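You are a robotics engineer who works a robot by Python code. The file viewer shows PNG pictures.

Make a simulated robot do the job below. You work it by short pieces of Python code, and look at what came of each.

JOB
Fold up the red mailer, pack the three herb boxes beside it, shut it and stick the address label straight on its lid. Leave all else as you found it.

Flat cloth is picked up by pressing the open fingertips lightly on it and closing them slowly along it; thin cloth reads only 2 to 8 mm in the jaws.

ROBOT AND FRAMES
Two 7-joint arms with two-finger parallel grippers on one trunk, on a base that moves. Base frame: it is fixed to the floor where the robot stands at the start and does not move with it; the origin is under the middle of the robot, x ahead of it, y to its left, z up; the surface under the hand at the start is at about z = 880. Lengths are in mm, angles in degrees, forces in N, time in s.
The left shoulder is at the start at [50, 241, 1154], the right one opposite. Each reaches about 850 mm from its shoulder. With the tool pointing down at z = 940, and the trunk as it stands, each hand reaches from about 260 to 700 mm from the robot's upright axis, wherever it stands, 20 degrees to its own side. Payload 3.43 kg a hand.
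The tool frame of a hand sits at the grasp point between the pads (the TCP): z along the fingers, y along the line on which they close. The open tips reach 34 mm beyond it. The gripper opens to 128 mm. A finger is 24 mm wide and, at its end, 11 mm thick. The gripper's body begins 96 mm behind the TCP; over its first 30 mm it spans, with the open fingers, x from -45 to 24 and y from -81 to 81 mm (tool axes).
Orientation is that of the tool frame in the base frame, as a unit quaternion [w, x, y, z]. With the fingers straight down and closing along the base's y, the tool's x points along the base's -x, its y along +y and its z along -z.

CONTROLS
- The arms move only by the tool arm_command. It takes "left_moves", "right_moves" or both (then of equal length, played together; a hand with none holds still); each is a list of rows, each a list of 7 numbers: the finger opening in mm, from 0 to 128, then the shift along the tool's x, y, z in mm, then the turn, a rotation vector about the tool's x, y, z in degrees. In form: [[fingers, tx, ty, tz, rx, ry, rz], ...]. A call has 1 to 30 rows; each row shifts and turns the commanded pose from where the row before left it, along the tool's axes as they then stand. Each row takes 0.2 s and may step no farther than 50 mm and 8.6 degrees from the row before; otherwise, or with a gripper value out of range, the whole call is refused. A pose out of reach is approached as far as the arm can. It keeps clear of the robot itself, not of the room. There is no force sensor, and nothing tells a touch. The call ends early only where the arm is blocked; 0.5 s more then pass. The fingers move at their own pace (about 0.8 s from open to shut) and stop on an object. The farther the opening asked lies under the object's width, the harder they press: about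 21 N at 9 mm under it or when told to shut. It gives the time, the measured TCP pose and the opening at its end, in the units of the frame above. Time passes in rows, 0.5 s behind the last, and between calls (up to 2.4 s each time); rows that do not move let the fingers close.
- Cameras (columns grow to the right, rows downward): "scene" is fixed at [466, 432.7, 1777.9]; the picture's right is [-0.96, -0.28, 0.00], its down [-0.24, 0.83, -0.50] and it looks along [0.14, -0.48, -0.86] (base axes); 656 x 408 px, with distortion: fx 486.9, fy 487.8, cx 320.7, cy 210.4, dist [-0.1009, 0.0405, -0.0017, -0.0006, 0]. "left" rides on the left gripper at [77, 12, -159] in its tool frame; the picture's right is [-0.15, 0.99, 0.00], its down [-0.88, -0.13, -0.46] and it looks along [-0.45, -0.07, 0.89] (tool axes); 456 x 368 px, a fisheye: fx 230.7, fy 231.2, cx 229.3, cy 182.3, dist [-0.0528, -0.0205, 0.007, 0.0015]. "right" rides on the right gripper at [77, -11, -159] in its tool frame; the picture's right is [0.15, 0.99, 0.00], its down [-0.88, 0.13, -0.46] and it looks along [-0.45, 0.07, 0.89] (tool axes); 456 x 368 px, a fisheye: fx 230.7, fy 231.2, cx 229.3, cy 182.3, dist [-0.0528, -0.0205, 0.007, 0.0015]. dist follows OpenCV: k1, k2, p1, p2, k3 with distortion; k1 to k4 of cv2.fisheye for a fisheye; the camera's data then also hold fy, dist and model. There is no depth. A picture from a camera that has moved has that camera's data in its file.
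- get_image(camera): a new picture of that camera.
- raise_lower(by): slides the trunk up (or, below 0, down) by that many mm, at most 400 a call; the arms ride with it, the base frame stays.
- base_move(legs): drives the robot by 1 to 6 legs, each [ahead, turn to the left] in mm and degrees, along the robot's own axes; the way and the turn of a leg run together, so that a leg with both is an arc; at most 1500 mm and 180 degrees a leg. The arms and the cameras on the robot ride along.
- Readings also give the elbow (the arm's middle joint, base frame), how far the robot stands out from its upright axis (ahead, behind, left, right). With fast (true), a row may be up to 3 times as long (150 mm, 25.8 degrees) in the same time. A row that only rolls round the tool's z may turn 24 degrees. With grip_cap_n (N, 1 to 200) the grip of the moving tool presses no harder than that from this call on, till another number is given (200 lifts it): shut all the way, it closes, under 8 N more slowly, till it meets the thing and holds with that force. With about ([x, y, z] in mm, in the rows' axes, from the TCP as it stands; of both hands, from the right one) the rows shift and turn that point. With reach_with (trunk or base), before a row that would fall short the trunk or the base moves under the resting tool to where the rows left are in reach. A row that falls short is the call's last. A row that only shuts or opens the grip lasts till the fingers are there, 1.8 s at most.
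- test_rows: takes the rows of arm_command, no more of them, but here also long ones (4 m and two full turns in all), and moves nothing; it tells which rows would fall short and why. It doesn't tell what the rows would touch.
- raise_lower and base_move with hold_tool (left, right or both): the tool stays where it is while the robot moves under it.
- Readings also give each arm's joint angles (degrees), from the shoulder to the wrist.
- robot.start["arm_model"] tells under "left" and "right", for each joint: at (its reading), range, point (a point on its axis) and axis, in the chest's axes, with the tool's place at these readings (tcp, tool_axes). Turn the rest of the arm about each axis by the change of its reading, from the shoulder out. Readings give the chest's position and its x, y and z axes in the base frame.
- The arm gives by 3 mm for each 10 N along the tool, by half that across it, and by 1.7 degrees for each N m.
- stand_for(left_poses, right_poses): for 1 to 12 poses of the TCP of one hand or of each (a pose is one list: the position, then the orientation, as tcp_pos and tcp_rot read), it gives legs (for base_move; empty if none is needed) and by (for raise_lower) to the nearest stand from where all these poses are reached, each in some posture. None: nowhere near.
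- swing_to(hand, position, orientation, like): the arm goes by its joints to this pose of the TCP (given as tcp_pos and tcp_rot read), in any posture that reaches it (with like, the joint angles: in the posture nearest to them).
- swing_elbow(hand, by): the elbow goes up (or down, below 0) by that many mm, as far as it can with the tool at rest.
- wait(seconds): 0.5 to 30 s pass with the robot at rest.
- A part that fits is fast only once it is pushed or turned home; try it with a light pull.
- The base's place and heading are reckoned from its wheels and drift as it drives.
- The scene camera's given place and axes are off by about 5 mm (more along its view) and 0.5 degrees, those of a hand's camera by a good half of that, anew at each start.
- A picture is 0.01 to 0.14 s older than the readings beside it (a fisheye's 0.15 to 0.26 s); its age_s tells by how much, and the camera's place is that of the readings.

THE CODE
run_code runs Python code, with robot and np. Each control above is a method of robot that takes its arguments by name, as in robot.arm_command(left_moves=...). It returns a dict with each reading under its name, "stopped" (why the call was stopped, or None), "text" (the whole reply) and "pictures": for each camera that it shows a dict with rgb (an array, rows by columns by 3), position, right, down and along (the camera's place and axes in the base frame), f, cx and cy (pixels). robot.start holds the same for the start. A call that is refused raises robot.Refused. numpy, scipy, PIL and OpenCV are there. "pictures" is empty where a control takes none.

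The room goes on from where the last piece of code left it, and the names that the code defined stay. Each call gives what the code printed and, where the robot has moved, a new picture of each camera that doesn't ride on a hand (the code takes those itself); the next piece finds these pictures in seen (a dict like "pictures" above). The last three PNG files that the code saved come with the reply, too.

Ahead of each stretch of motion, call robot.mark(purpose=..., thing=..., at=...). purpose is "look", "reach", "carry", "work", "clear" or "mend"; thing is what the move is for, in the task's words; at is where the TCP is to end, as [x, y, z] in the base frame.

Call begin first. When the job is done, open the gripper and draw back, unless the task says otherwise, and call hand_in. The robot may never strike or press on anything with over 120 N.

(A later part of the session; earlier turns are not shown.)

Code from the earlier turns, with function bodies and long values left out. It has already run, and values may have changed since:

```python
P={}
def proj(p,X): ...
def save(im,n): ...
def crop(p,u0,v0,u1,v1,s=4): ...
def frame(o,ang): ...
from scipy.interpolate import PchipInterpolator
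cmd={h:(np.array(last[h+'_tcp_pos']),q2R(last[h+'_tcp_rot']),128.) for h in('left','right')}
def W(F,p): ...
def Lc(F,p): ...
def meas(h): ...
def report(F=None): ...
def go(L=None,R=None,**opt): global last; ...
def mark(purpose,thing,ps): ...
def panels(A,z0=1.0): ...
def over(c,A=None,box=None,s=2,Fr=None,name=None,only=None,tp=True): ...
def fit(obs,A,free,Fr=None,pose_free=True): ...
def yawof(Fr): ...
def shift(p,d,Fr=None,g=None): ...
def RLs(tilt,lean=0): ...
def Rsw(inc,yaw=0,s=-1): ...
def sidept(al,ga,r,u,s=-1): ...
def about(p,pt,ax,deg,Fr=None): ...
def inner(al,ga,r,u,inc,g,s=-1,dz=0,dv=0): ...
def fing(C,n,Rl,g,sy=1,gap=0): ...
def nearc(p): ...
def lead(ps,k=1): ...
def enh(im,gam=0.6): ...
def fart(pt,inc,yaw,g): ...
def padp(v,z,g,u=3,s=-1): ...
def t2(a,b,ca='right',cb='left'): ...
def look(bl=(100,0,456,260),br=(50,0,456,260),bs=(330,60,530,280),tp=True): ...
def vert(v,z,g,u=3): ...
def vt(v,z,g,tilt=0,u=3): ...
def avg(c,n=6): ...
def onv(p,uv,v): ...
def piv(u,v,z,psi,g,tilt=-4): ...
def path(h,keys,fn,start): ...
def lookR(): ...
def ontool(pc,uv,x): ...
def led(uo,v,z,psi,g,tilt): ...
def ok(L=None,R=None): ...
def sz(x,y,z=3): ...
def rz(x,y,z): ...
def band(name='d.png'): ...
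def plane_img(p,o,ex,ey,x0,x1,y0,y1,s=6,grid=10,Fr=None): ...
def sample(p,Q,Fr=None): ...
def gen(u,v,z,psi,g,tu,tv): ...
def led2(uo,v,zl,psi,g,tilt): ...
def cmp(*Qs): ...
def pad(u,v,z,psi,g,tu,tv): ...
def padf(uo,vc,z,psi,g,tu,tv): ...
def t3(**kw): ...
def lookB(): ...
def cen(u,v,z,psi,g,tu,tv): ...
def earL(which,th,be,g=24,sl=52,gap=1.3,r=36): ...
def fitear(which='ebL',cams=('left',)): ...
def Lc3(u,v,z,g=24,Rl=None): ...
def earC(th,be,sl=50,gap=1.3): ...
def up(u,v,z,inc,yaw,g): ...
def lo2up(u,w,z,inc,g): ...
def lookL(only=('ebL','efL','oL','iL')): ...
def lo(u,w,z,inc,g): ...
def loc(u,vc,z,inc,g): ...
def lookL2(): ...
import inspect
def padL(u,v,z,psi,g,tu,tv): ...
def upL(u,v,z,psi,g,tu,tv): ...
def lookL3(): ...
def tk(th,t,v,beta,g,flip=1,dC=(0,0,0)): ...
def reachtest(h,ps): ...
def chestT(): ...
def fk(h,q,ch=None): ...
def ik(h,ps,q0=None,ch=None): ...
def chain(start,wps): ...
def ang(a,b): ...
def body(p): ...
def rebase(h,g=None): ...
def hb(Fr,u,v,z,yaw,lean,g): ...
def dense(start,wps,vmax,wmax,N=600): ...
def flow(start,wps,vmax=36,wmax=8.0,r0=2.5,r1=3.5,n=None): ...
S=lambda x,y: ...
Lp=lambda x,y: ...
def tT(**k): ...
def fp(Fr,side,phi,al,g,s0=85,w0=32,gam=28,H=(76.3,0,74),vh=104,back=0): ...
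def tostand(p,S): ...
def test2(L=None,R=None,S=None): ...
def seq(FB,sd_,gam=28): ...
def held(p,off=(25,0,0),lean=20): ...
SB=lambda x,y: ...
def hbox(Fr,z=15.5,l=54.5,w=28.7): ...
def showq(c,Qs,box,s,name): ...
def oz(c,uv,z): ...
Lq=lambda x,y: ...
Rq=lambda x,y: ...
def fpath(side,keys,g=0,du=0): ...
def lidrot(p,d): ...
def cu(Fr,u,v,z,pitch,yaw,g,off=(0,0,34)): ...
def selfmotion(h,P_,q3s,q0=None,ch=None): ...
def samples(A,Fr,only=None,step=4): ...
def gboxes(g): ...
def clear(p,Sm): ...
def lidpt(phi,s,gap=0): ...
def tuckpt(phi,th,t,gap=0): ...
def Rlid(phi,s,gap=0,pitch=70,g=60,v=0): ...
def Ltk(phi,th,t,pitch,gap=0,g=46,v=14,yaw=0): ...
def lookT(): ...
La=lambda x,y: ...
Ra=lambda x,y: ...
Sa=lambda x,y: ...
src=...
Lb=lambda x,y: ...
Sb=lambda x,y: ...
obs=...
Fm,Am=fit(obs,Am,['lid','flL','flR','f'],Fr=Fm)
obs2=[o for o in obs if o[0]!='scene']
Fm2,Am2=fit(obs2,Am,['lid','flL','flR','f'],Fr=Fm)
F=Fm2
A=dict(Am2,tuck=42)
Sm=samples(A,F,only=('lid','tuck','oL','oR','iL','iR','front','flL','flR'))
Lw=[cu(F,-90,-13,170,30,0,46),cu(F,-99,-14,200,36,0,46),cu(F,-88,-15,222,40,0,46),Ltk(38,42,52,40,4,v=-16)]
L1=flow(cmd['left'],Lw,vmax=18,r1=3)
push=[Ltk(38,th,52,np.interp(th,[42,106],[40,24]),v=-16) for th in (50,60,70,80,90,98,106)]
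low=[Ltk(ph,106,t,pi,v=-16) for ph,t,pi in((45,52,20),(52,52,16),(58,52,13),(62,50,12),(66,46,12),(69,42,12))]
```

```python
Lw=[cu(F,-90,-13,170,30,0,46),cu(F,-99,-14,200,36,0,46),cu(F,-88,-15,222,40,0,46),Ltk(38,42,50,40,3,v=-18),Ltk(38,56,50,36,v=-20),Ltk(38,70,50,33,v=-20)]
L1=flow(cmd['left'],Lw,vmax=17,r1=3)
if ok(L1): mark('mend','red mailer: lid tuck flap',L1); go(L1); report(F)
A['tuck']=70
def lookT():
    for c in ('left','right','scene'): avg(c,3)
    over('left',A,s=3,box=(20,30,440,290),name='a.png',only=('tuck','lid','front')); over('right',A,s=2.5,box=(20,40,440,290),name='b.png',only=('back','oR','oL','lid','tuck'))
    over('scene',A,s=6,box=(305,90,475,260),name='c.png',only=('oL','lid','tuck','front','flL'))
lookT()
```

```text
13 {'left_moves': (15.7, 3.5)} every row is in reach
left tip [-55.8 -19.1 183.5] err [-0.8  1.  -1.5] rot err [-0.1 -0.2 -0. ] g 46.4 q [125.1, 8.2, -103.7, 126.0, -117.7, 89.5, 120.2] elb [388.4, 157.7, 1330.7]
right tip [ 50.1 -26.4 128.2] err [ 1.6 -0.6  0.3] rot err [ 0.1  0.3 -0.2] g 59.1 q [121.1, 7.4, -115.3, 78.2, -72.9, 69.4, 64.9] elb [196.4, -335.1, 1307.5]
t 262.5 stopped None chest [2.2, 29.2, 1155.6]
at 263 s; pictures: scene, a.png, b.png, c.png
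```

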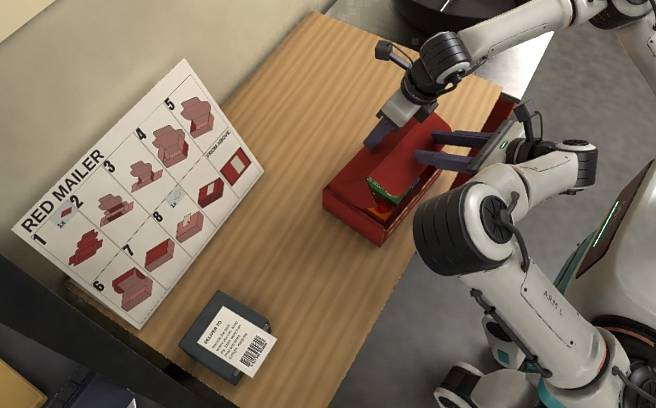

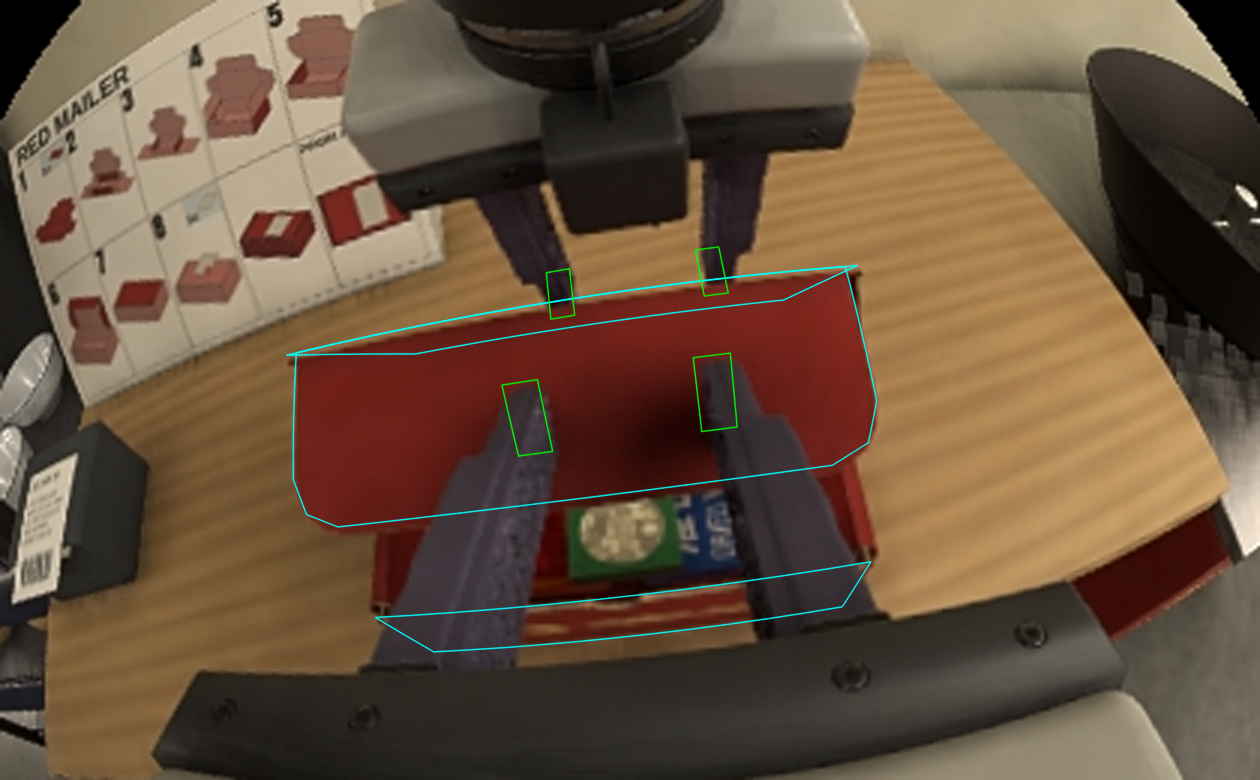

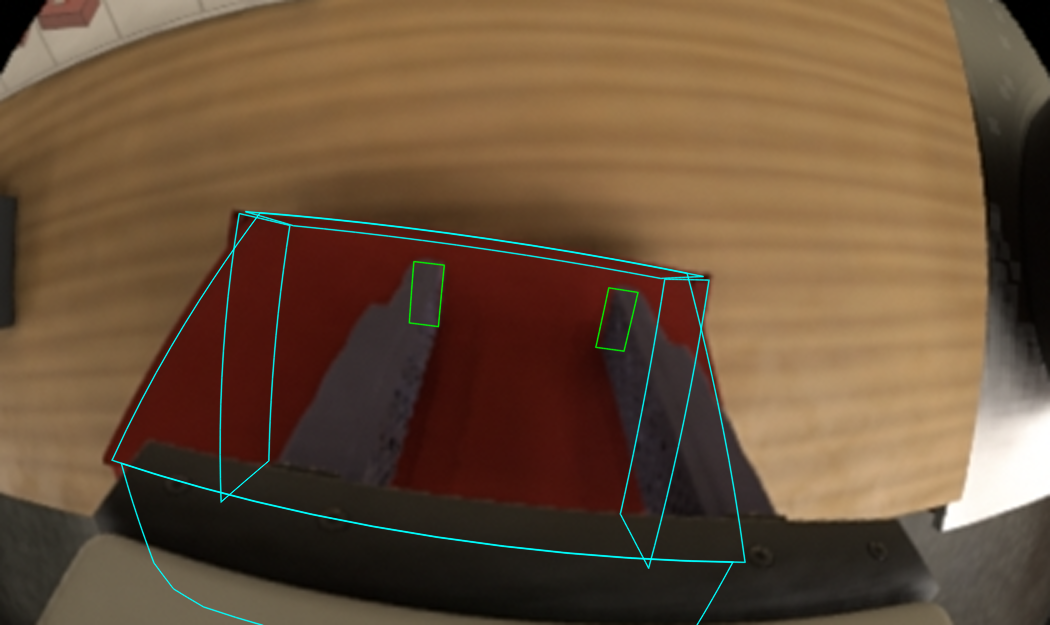

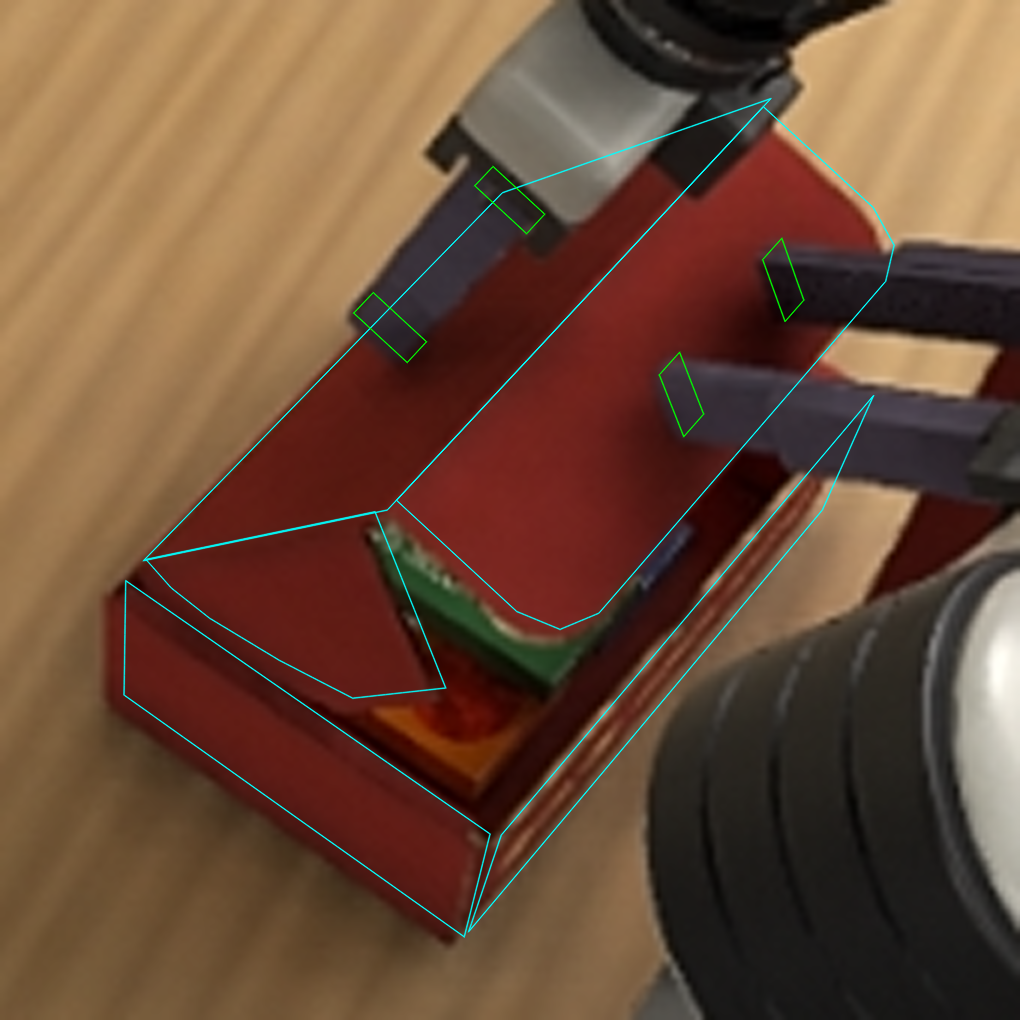

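```python
def duo(keys,n,start):
    K=np.array([start]+keys,float); t=np.r_[0,np.cumsum(np.linalg.norm(np.diff(K[:,:2],axis=0)*[2,1],axis=1))]; f=PchipInterpolator(t,K)
    s=np.linspace(0,1,n+1)[1:]; s=0.45*s+0.55*(3*s**2-2*s**3)
    Y=f(s*t[-1]); return [Ltk(y[0],y[1],y[2],y[3],v=-20) for y in Y],[Rlid(y[0],63,-1.5,v=-25.8) for y in Y]
st=(38,70,50,33); keys=[(38.5,88,50,28),(42,102,50,23),(50,107,50,18)]
L1,R1=duo(keys,10,st)
if ok(L1,R1): mark('work','red mailer: lid tuck flap',L1); go(L1,R1); report(F)
A.update(tuck=107,lid=51)
lookT()
```

```text
10 {'left_moves': (8.2, 2.1), 'right_moves': (2.7, 1.1)} every row is in reach
left tip [-53.  -19.4 133.5] err [-0.4  0.6 -0. ] rot err [-0.1  0.3  0. ] g 46.4 q [118.4, -4.6, -118.7, 129.1, -137.7, 101.1, 140.0] elb [375.5, 86.5, 1291.6]
right tip [ 39.5 -26.9 118.8] err [ 0.4 -1.2  0.4] rot err [0.2 0.2 0.1] g 59.1 q [121.5, 7.7, -115.8, 81.2, -73.8, 68.5, 68.2] elb [197.7, -337.1, 1310.0]
t 265.0 stopped None chest [2.8, 28.8, 1153.4]
at 265 s; pictures: scene, a.png, b.png, c.png
```

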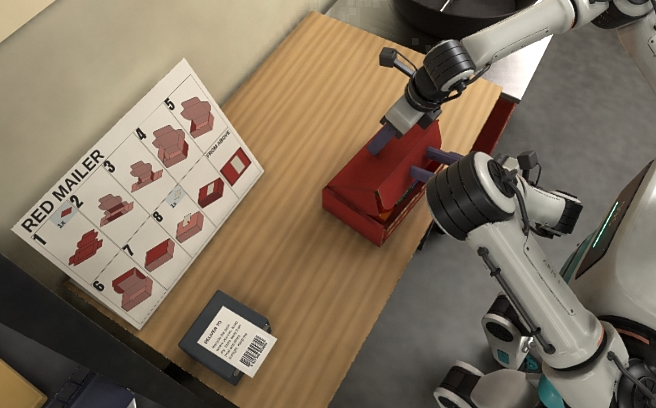

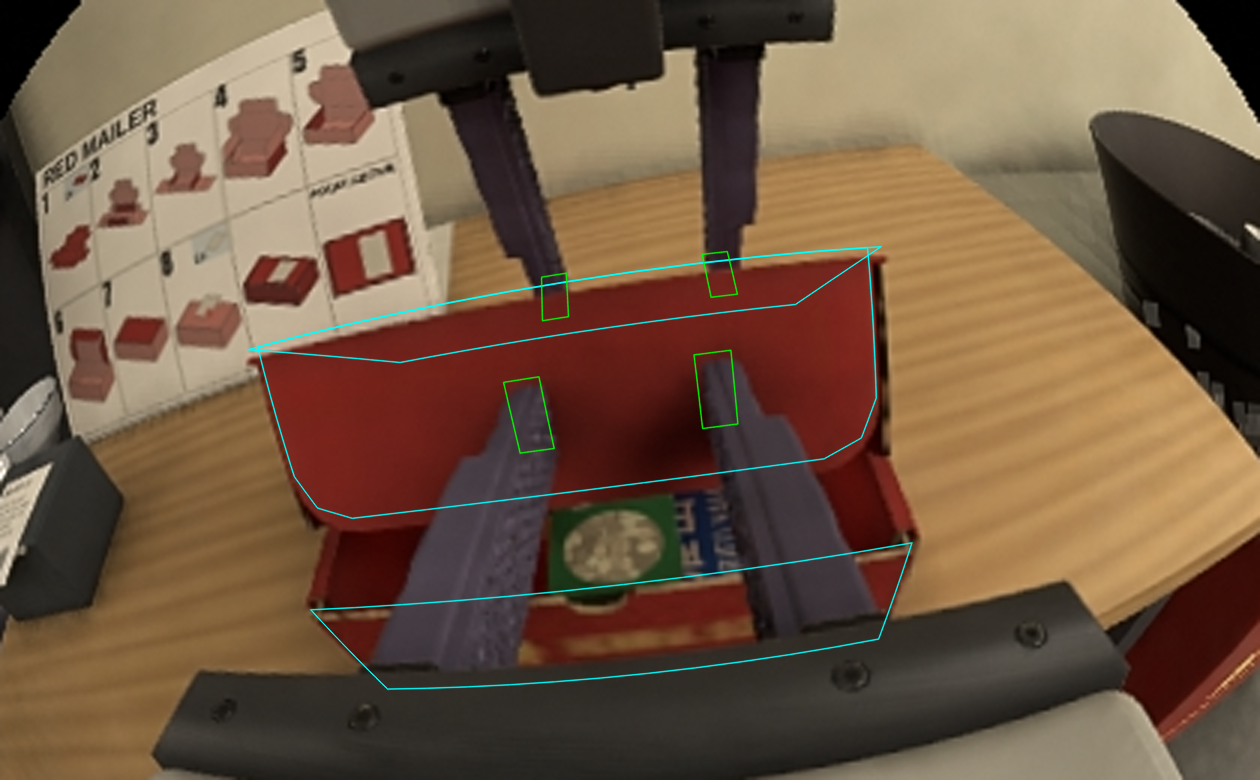

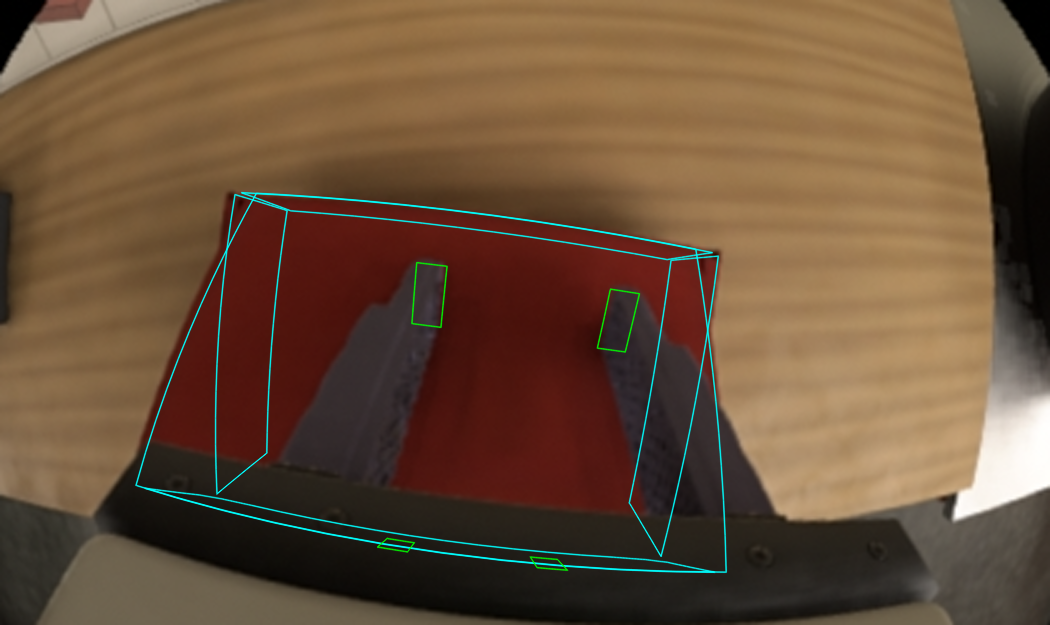

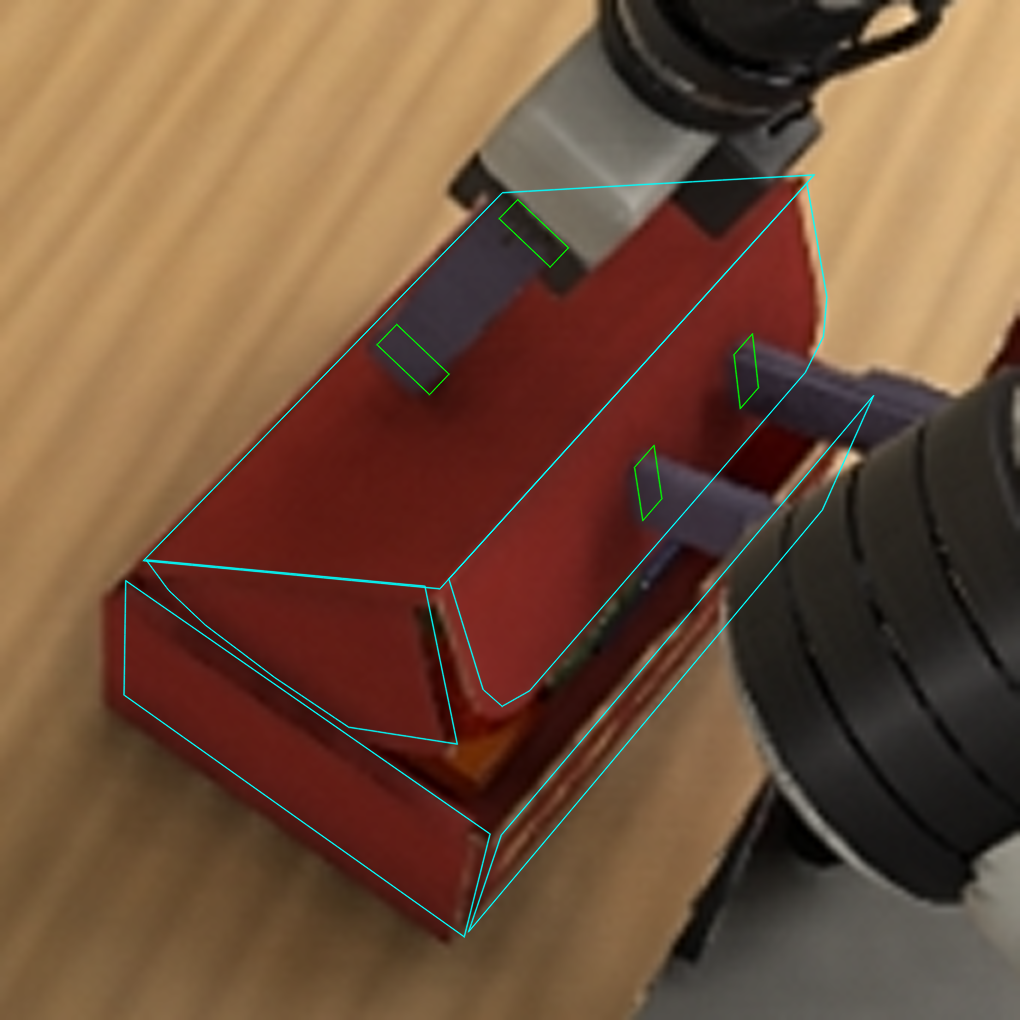

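```python
st=(50,107,50,18); keys=[(57,107,51,14),(63,106,49,11.5),(68,103.5,43,10)]
L1,R1=duo(keys,8,st)
if ok(L1,R1): mark('work','red mailer: lid tuck flap',L1); go(L1,R1); report(F)
A.update(tuck=103.5,lid=69)
lookT(); save(enh(crop(P['left'],100,110,350,270,5)),'b.png')
```

```text
8 {'left_moves': (7.5, 1.4), 'right_moves': (3.1, 0.0)} every row is in reach
left tip [-65.  -19.7  98.7] err [-0.4  0.3  0.5] rot err [ 0.1 -0.   0. ] g 46.1 q [110.2, -14.8, -128.7, 126.5, -145.2, 112.2, 150.2] elb [367.5, 36.4, 1246.0]
right tip [ 30.3 -25.9 104.1] err [ 1.1 -0.2  2.5] rot err [ 0.1 -0.1  0.1] g 59.1 q [121.3, 8.2, -116.7, 84.7, -75.5, 66.8, 71.3] elb [196.2, -340.7, 1307.5]
t 267.0 stopped None chest [2.7, 28.8, 1153.4]
at 267 s; pictures: scene, a.png, c.png, b.png
```

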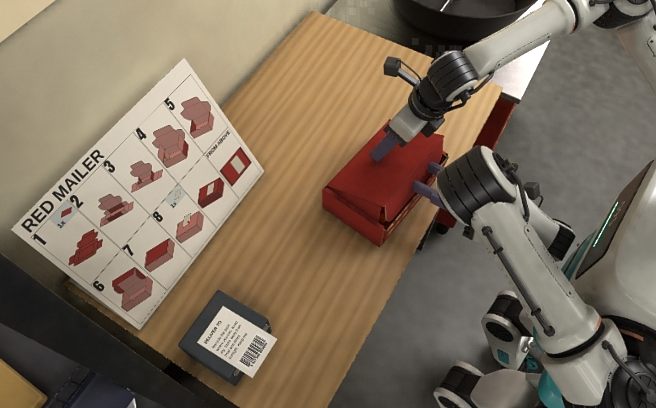

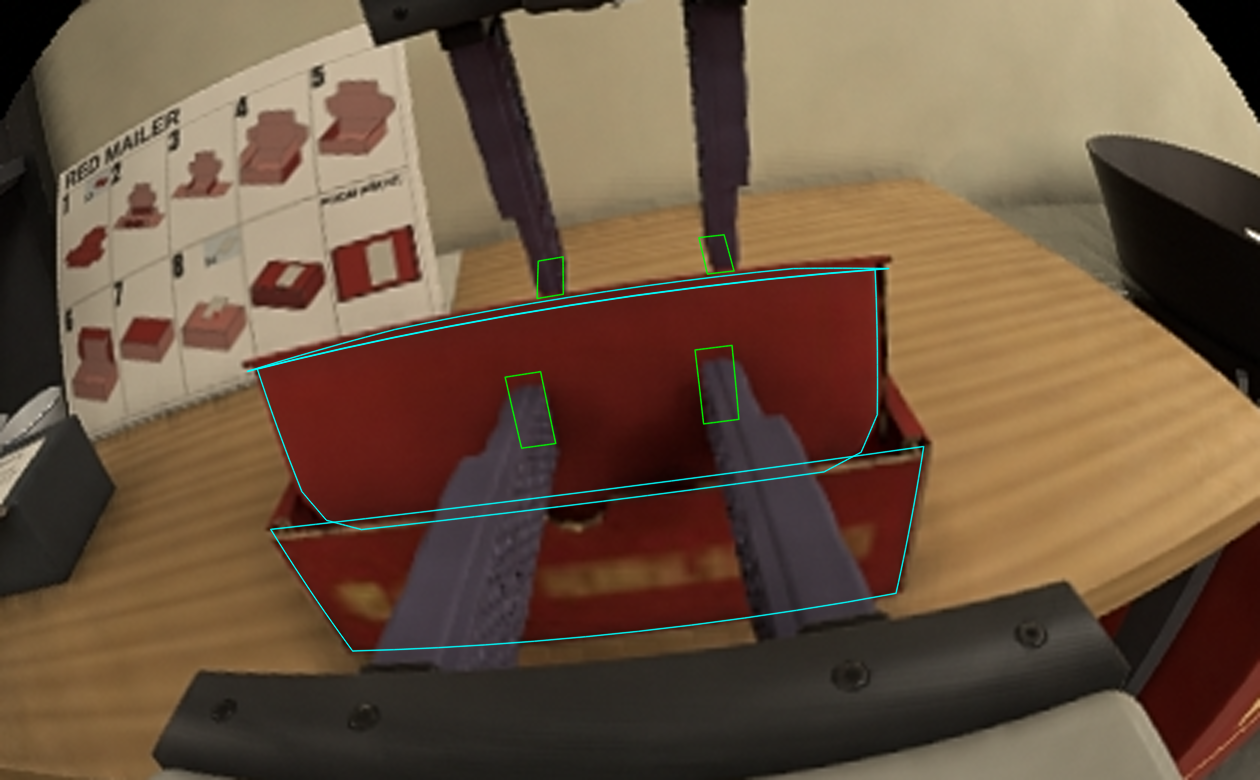

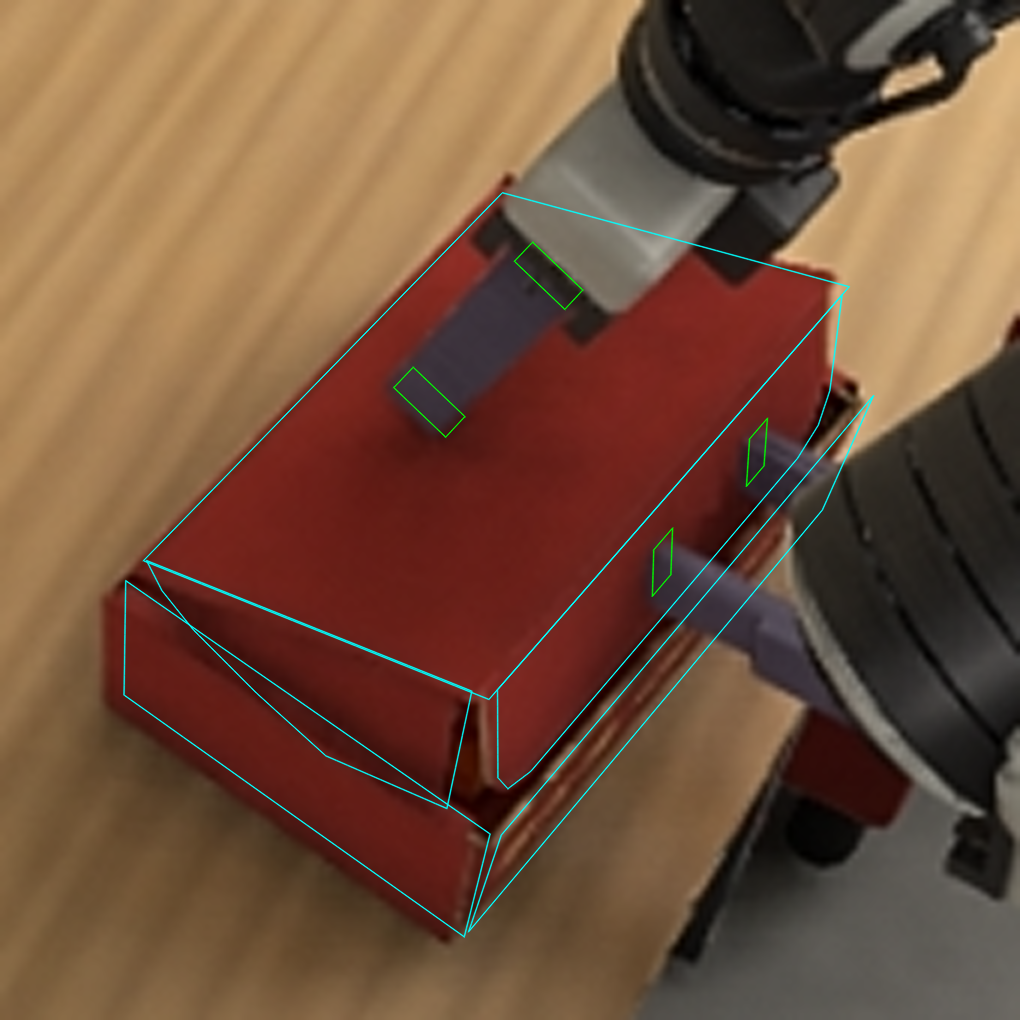

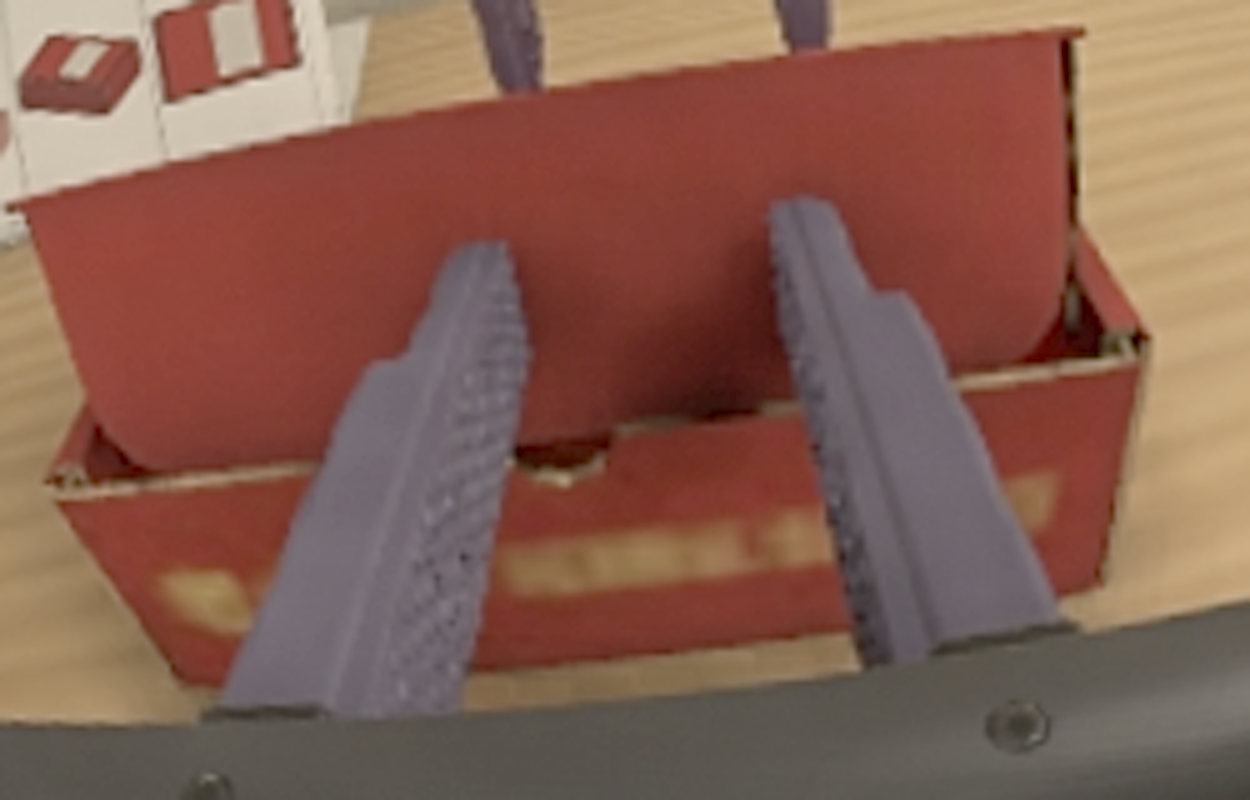

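```python
R1=flow(cmd['right'],[Rlid(ph,s,gp,v=-25.8) for ph,s,gp in((73,63,-2.5),(79,64,-4),(85,65,-6),(91,66,-8.5))],vmax=5,r0=1.5,r1=3)
c0=cmd['left']; L1=[shift(c0,(-0.7,0,0)),shift(c0,(-2.5,0,0.5))]; L1+=flow(L1[-1],[cu(F,-92,-12,112,18,0,46)],vmax=9,r0=1,r1=2)
if ok(L1,R1): mark('work','red mailer: lid',R1); go(L1,R1); report(F)
A.update(tuck=90,lid=91,flL=90,flR=90)
lookT(); save(enh(crop(P['left'],100,110,350,270,5)),'b.png')
```

```text
9 {'left_moves': (8.1, 2.1), 'right_moves': (4.7, 0.0)} left hand would fall short: row 6 (row 6: the arm would meet the robot's body; short by 6.0 mm and 2.0 degrees; the last pose is in reach with the trunk moved by 50.0 mm; with reach_with the robot looks for a place from which the rows are in reach)
at 267 s; pictures: scene, a.png, c.png, b.png
```

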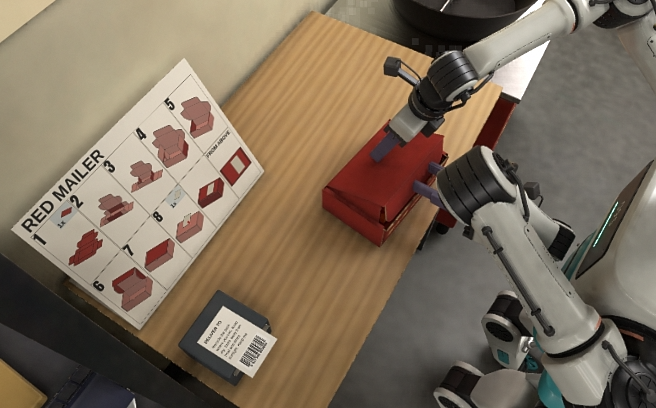

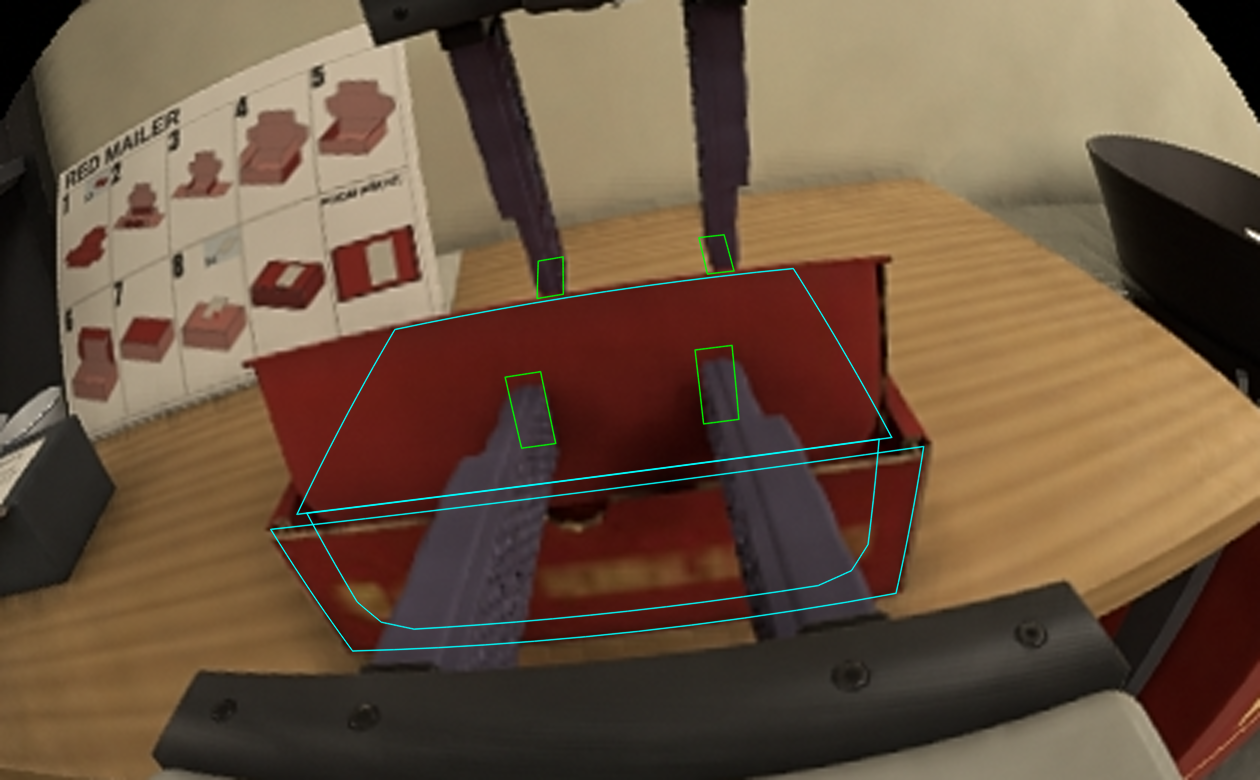

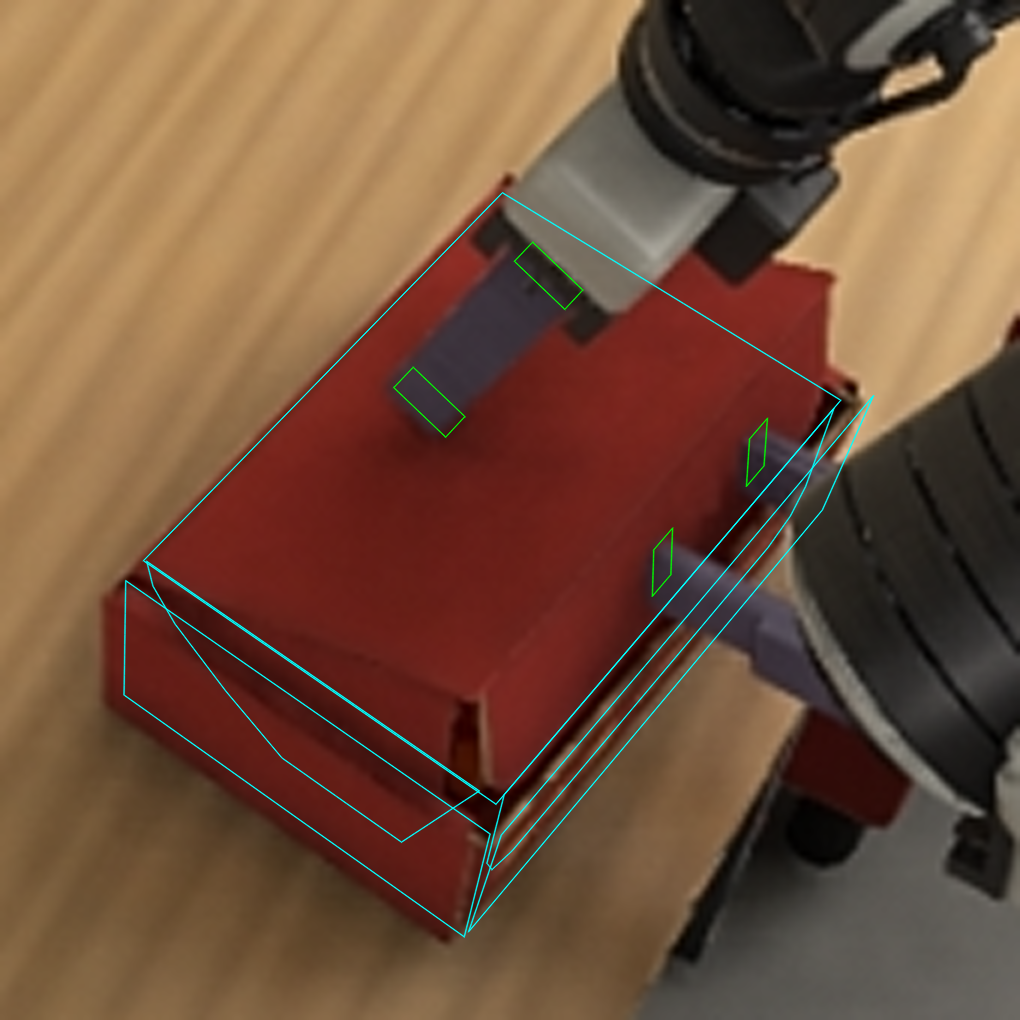

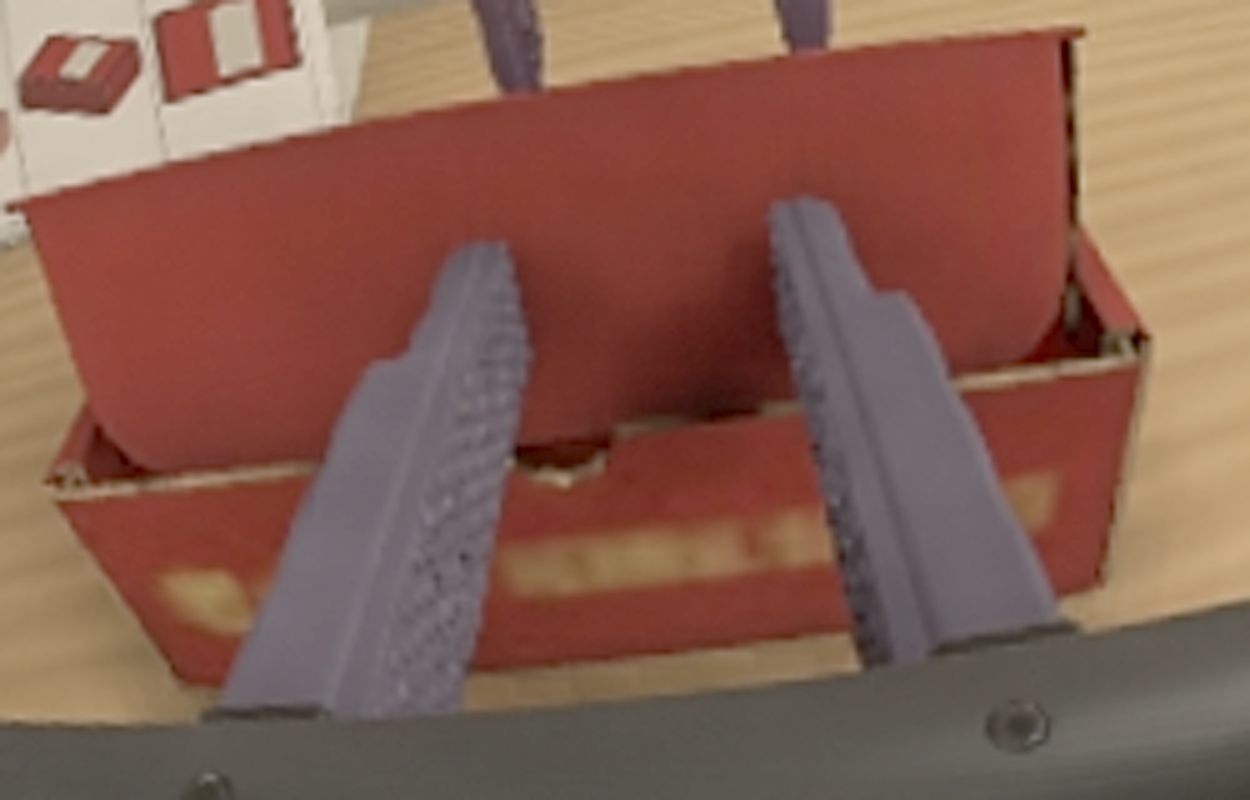

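```python
L1=[shift(c0,(-0.7,0,0)),shift(c0,(-2.5,0,1))]; L1+=flow(L1[-1],[cu(F,-78,-8,112,19,0,46),cu(F,-88,14,128,28,0,46)],vmax=11,r0=1,r1=2)
print([np.round(Lc(F,p[0]+p[1]@[12,0,34])) for p in L1])
if ok(L1,R1): mark('work','red mailer: lid',R1); go(L1,R1); report(F)
lookT(); save(enh(crop(P['left'],110,130,380,280,5)),'b.png')
```

```text
[array([-63., -20., 110.]), array([-65., -20., 111.]), array([-68., -17., 114.]), array([-71., -13., 119.]), array([-74.,  -7., 124.]), array([-77.,  -1., 129.]), array([-80.,   6., 134.]), array([-82.,  12., 137.]), array([-82.,  14., 139.])]
9 {'left_moves': (9.5, 3.7), 'right_moves': (4.7, 0.0)} every row is in reach
left tip [-86.2  14.4 125.9] err [ 1.7  0.4 -2.2] rot err [-0.1 -0.2  0.1] g 46.6 q [119.5, 4.7, -112.9, 138.0, -130.2, 98.6, 136.6] elb [398.3, 133.9, 1302.6]
right tip [ 24.9 -26.4  76.6] err [ 3.  -0.7  6.8] rot err [ 0.2 -0.4  0.1] g 59.1 q [119.7, 8.1, -118.4, 87.7, -78.5, 63.8, 75.1] elb [199.1, -344.2, 1299.6]
t 269.9 stopped None chest [2.3, 28.9, 1153.8]
at 270 s; pictures: scene, a.png, c.png, b.png
```

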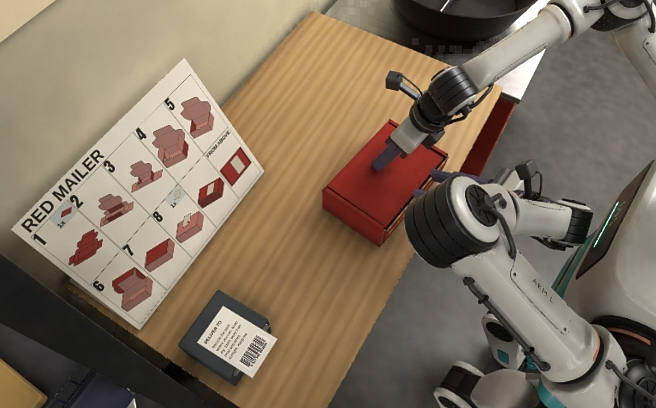

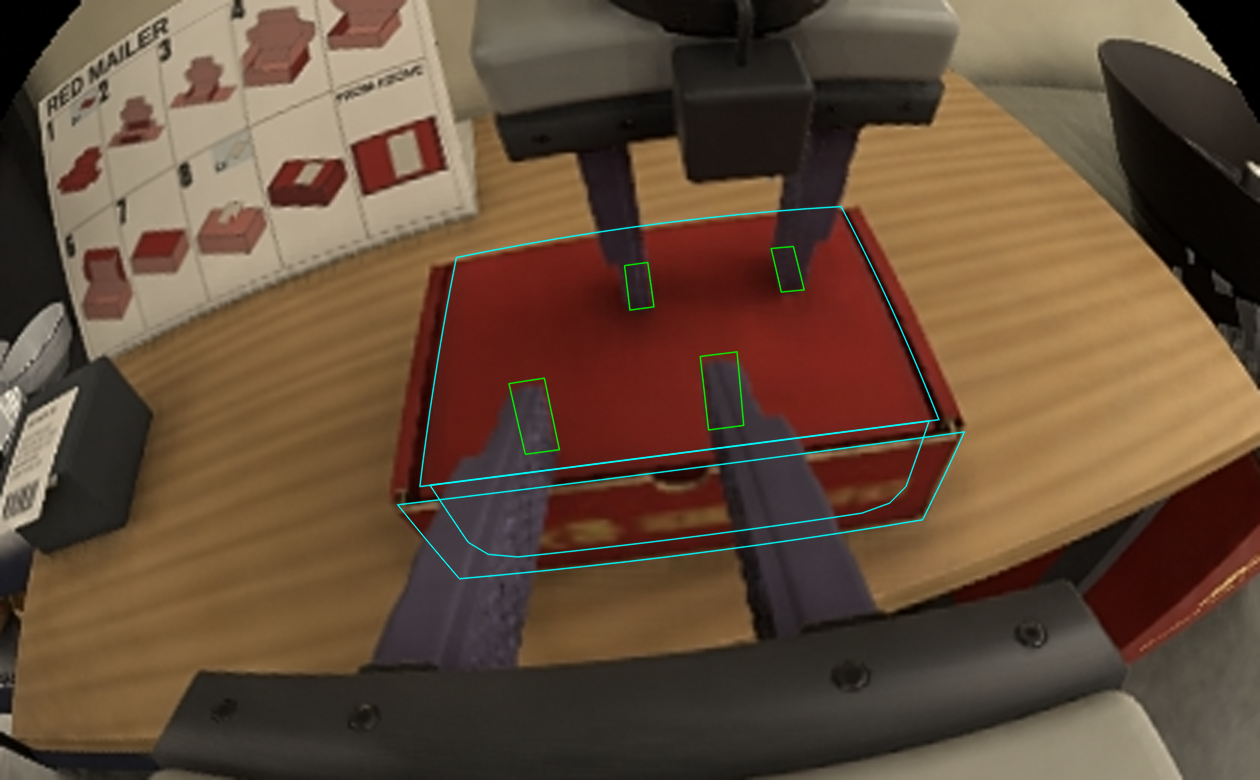

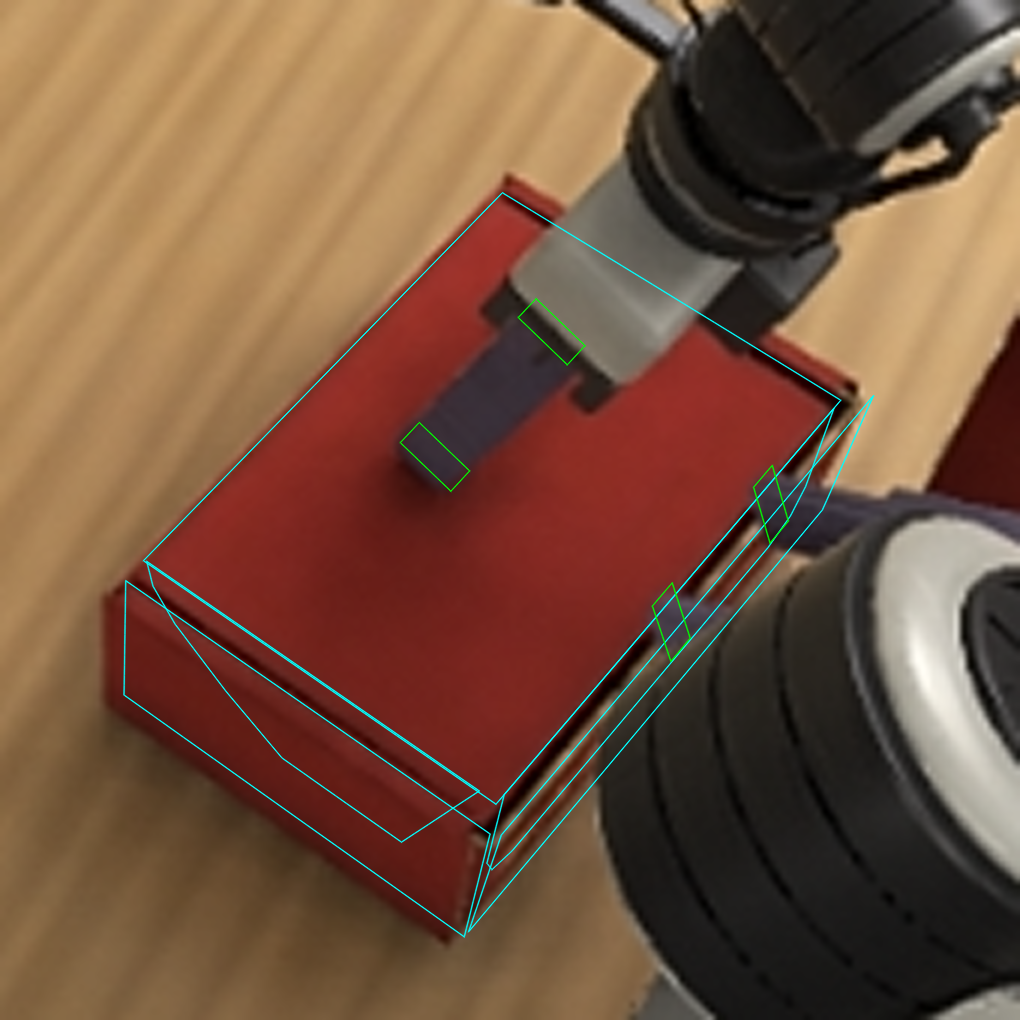

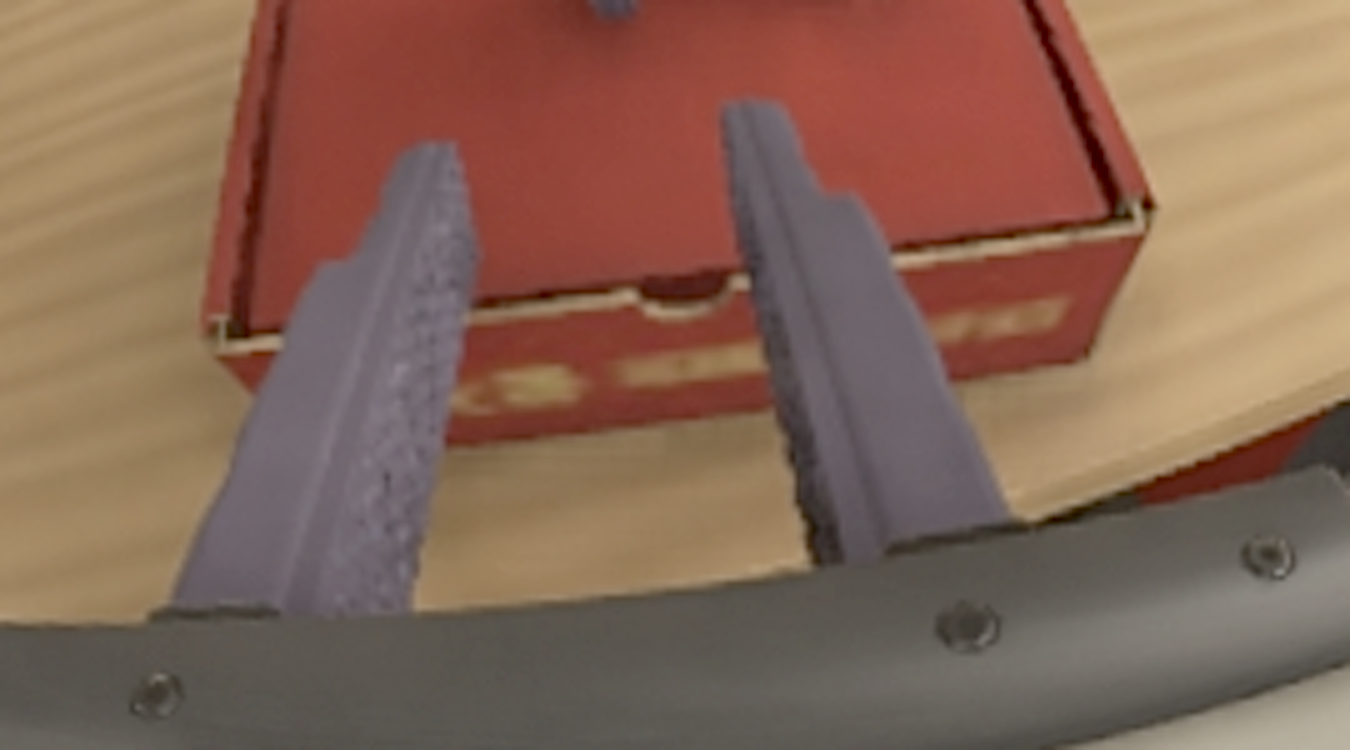

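```python
R1=flow(cmd['right'],[cu(F,22,-25.8,80,70,0,60),cu(F,21,-25.8,96,70,0,60)],vmax=6,r0=1.5,r1=2)
if ok(None,R1): mark('clear','red mailer: lid',R1); go(None,R1); report(F)
lookT(); save(enh(crop(P['left'],110,130,380,280,5)),'b.png')
```

```text
7 {'right_moves': (4.7, 0.0)} every row is in reach
left tip [-85.8  16.4 126.9] err [ 2.2  2.2 -1.2] rot err [-0.1 -0.1  0.2] g 46.6 q [119.5, 4.7, -112.8, 138.0, -130.1, 98.5, 136.6] elb [398.3, 133.9, 1302.6]
right tip [ 21.3 -26.3  96.7] err [ 0.5 -0.7  0.8] rot err [0.3 0.3 0. ] g 59.1 q [121.1, 8.7, -116.8, 87.1, -76.3, 66.1, 73.4] elb [189.4, -342.6, 1306.2]
t 271.6 stopped None chest [3.2, 28.6, 1153.7]
at 272 s; pictures: scene, a.png, c.png, b.png
```

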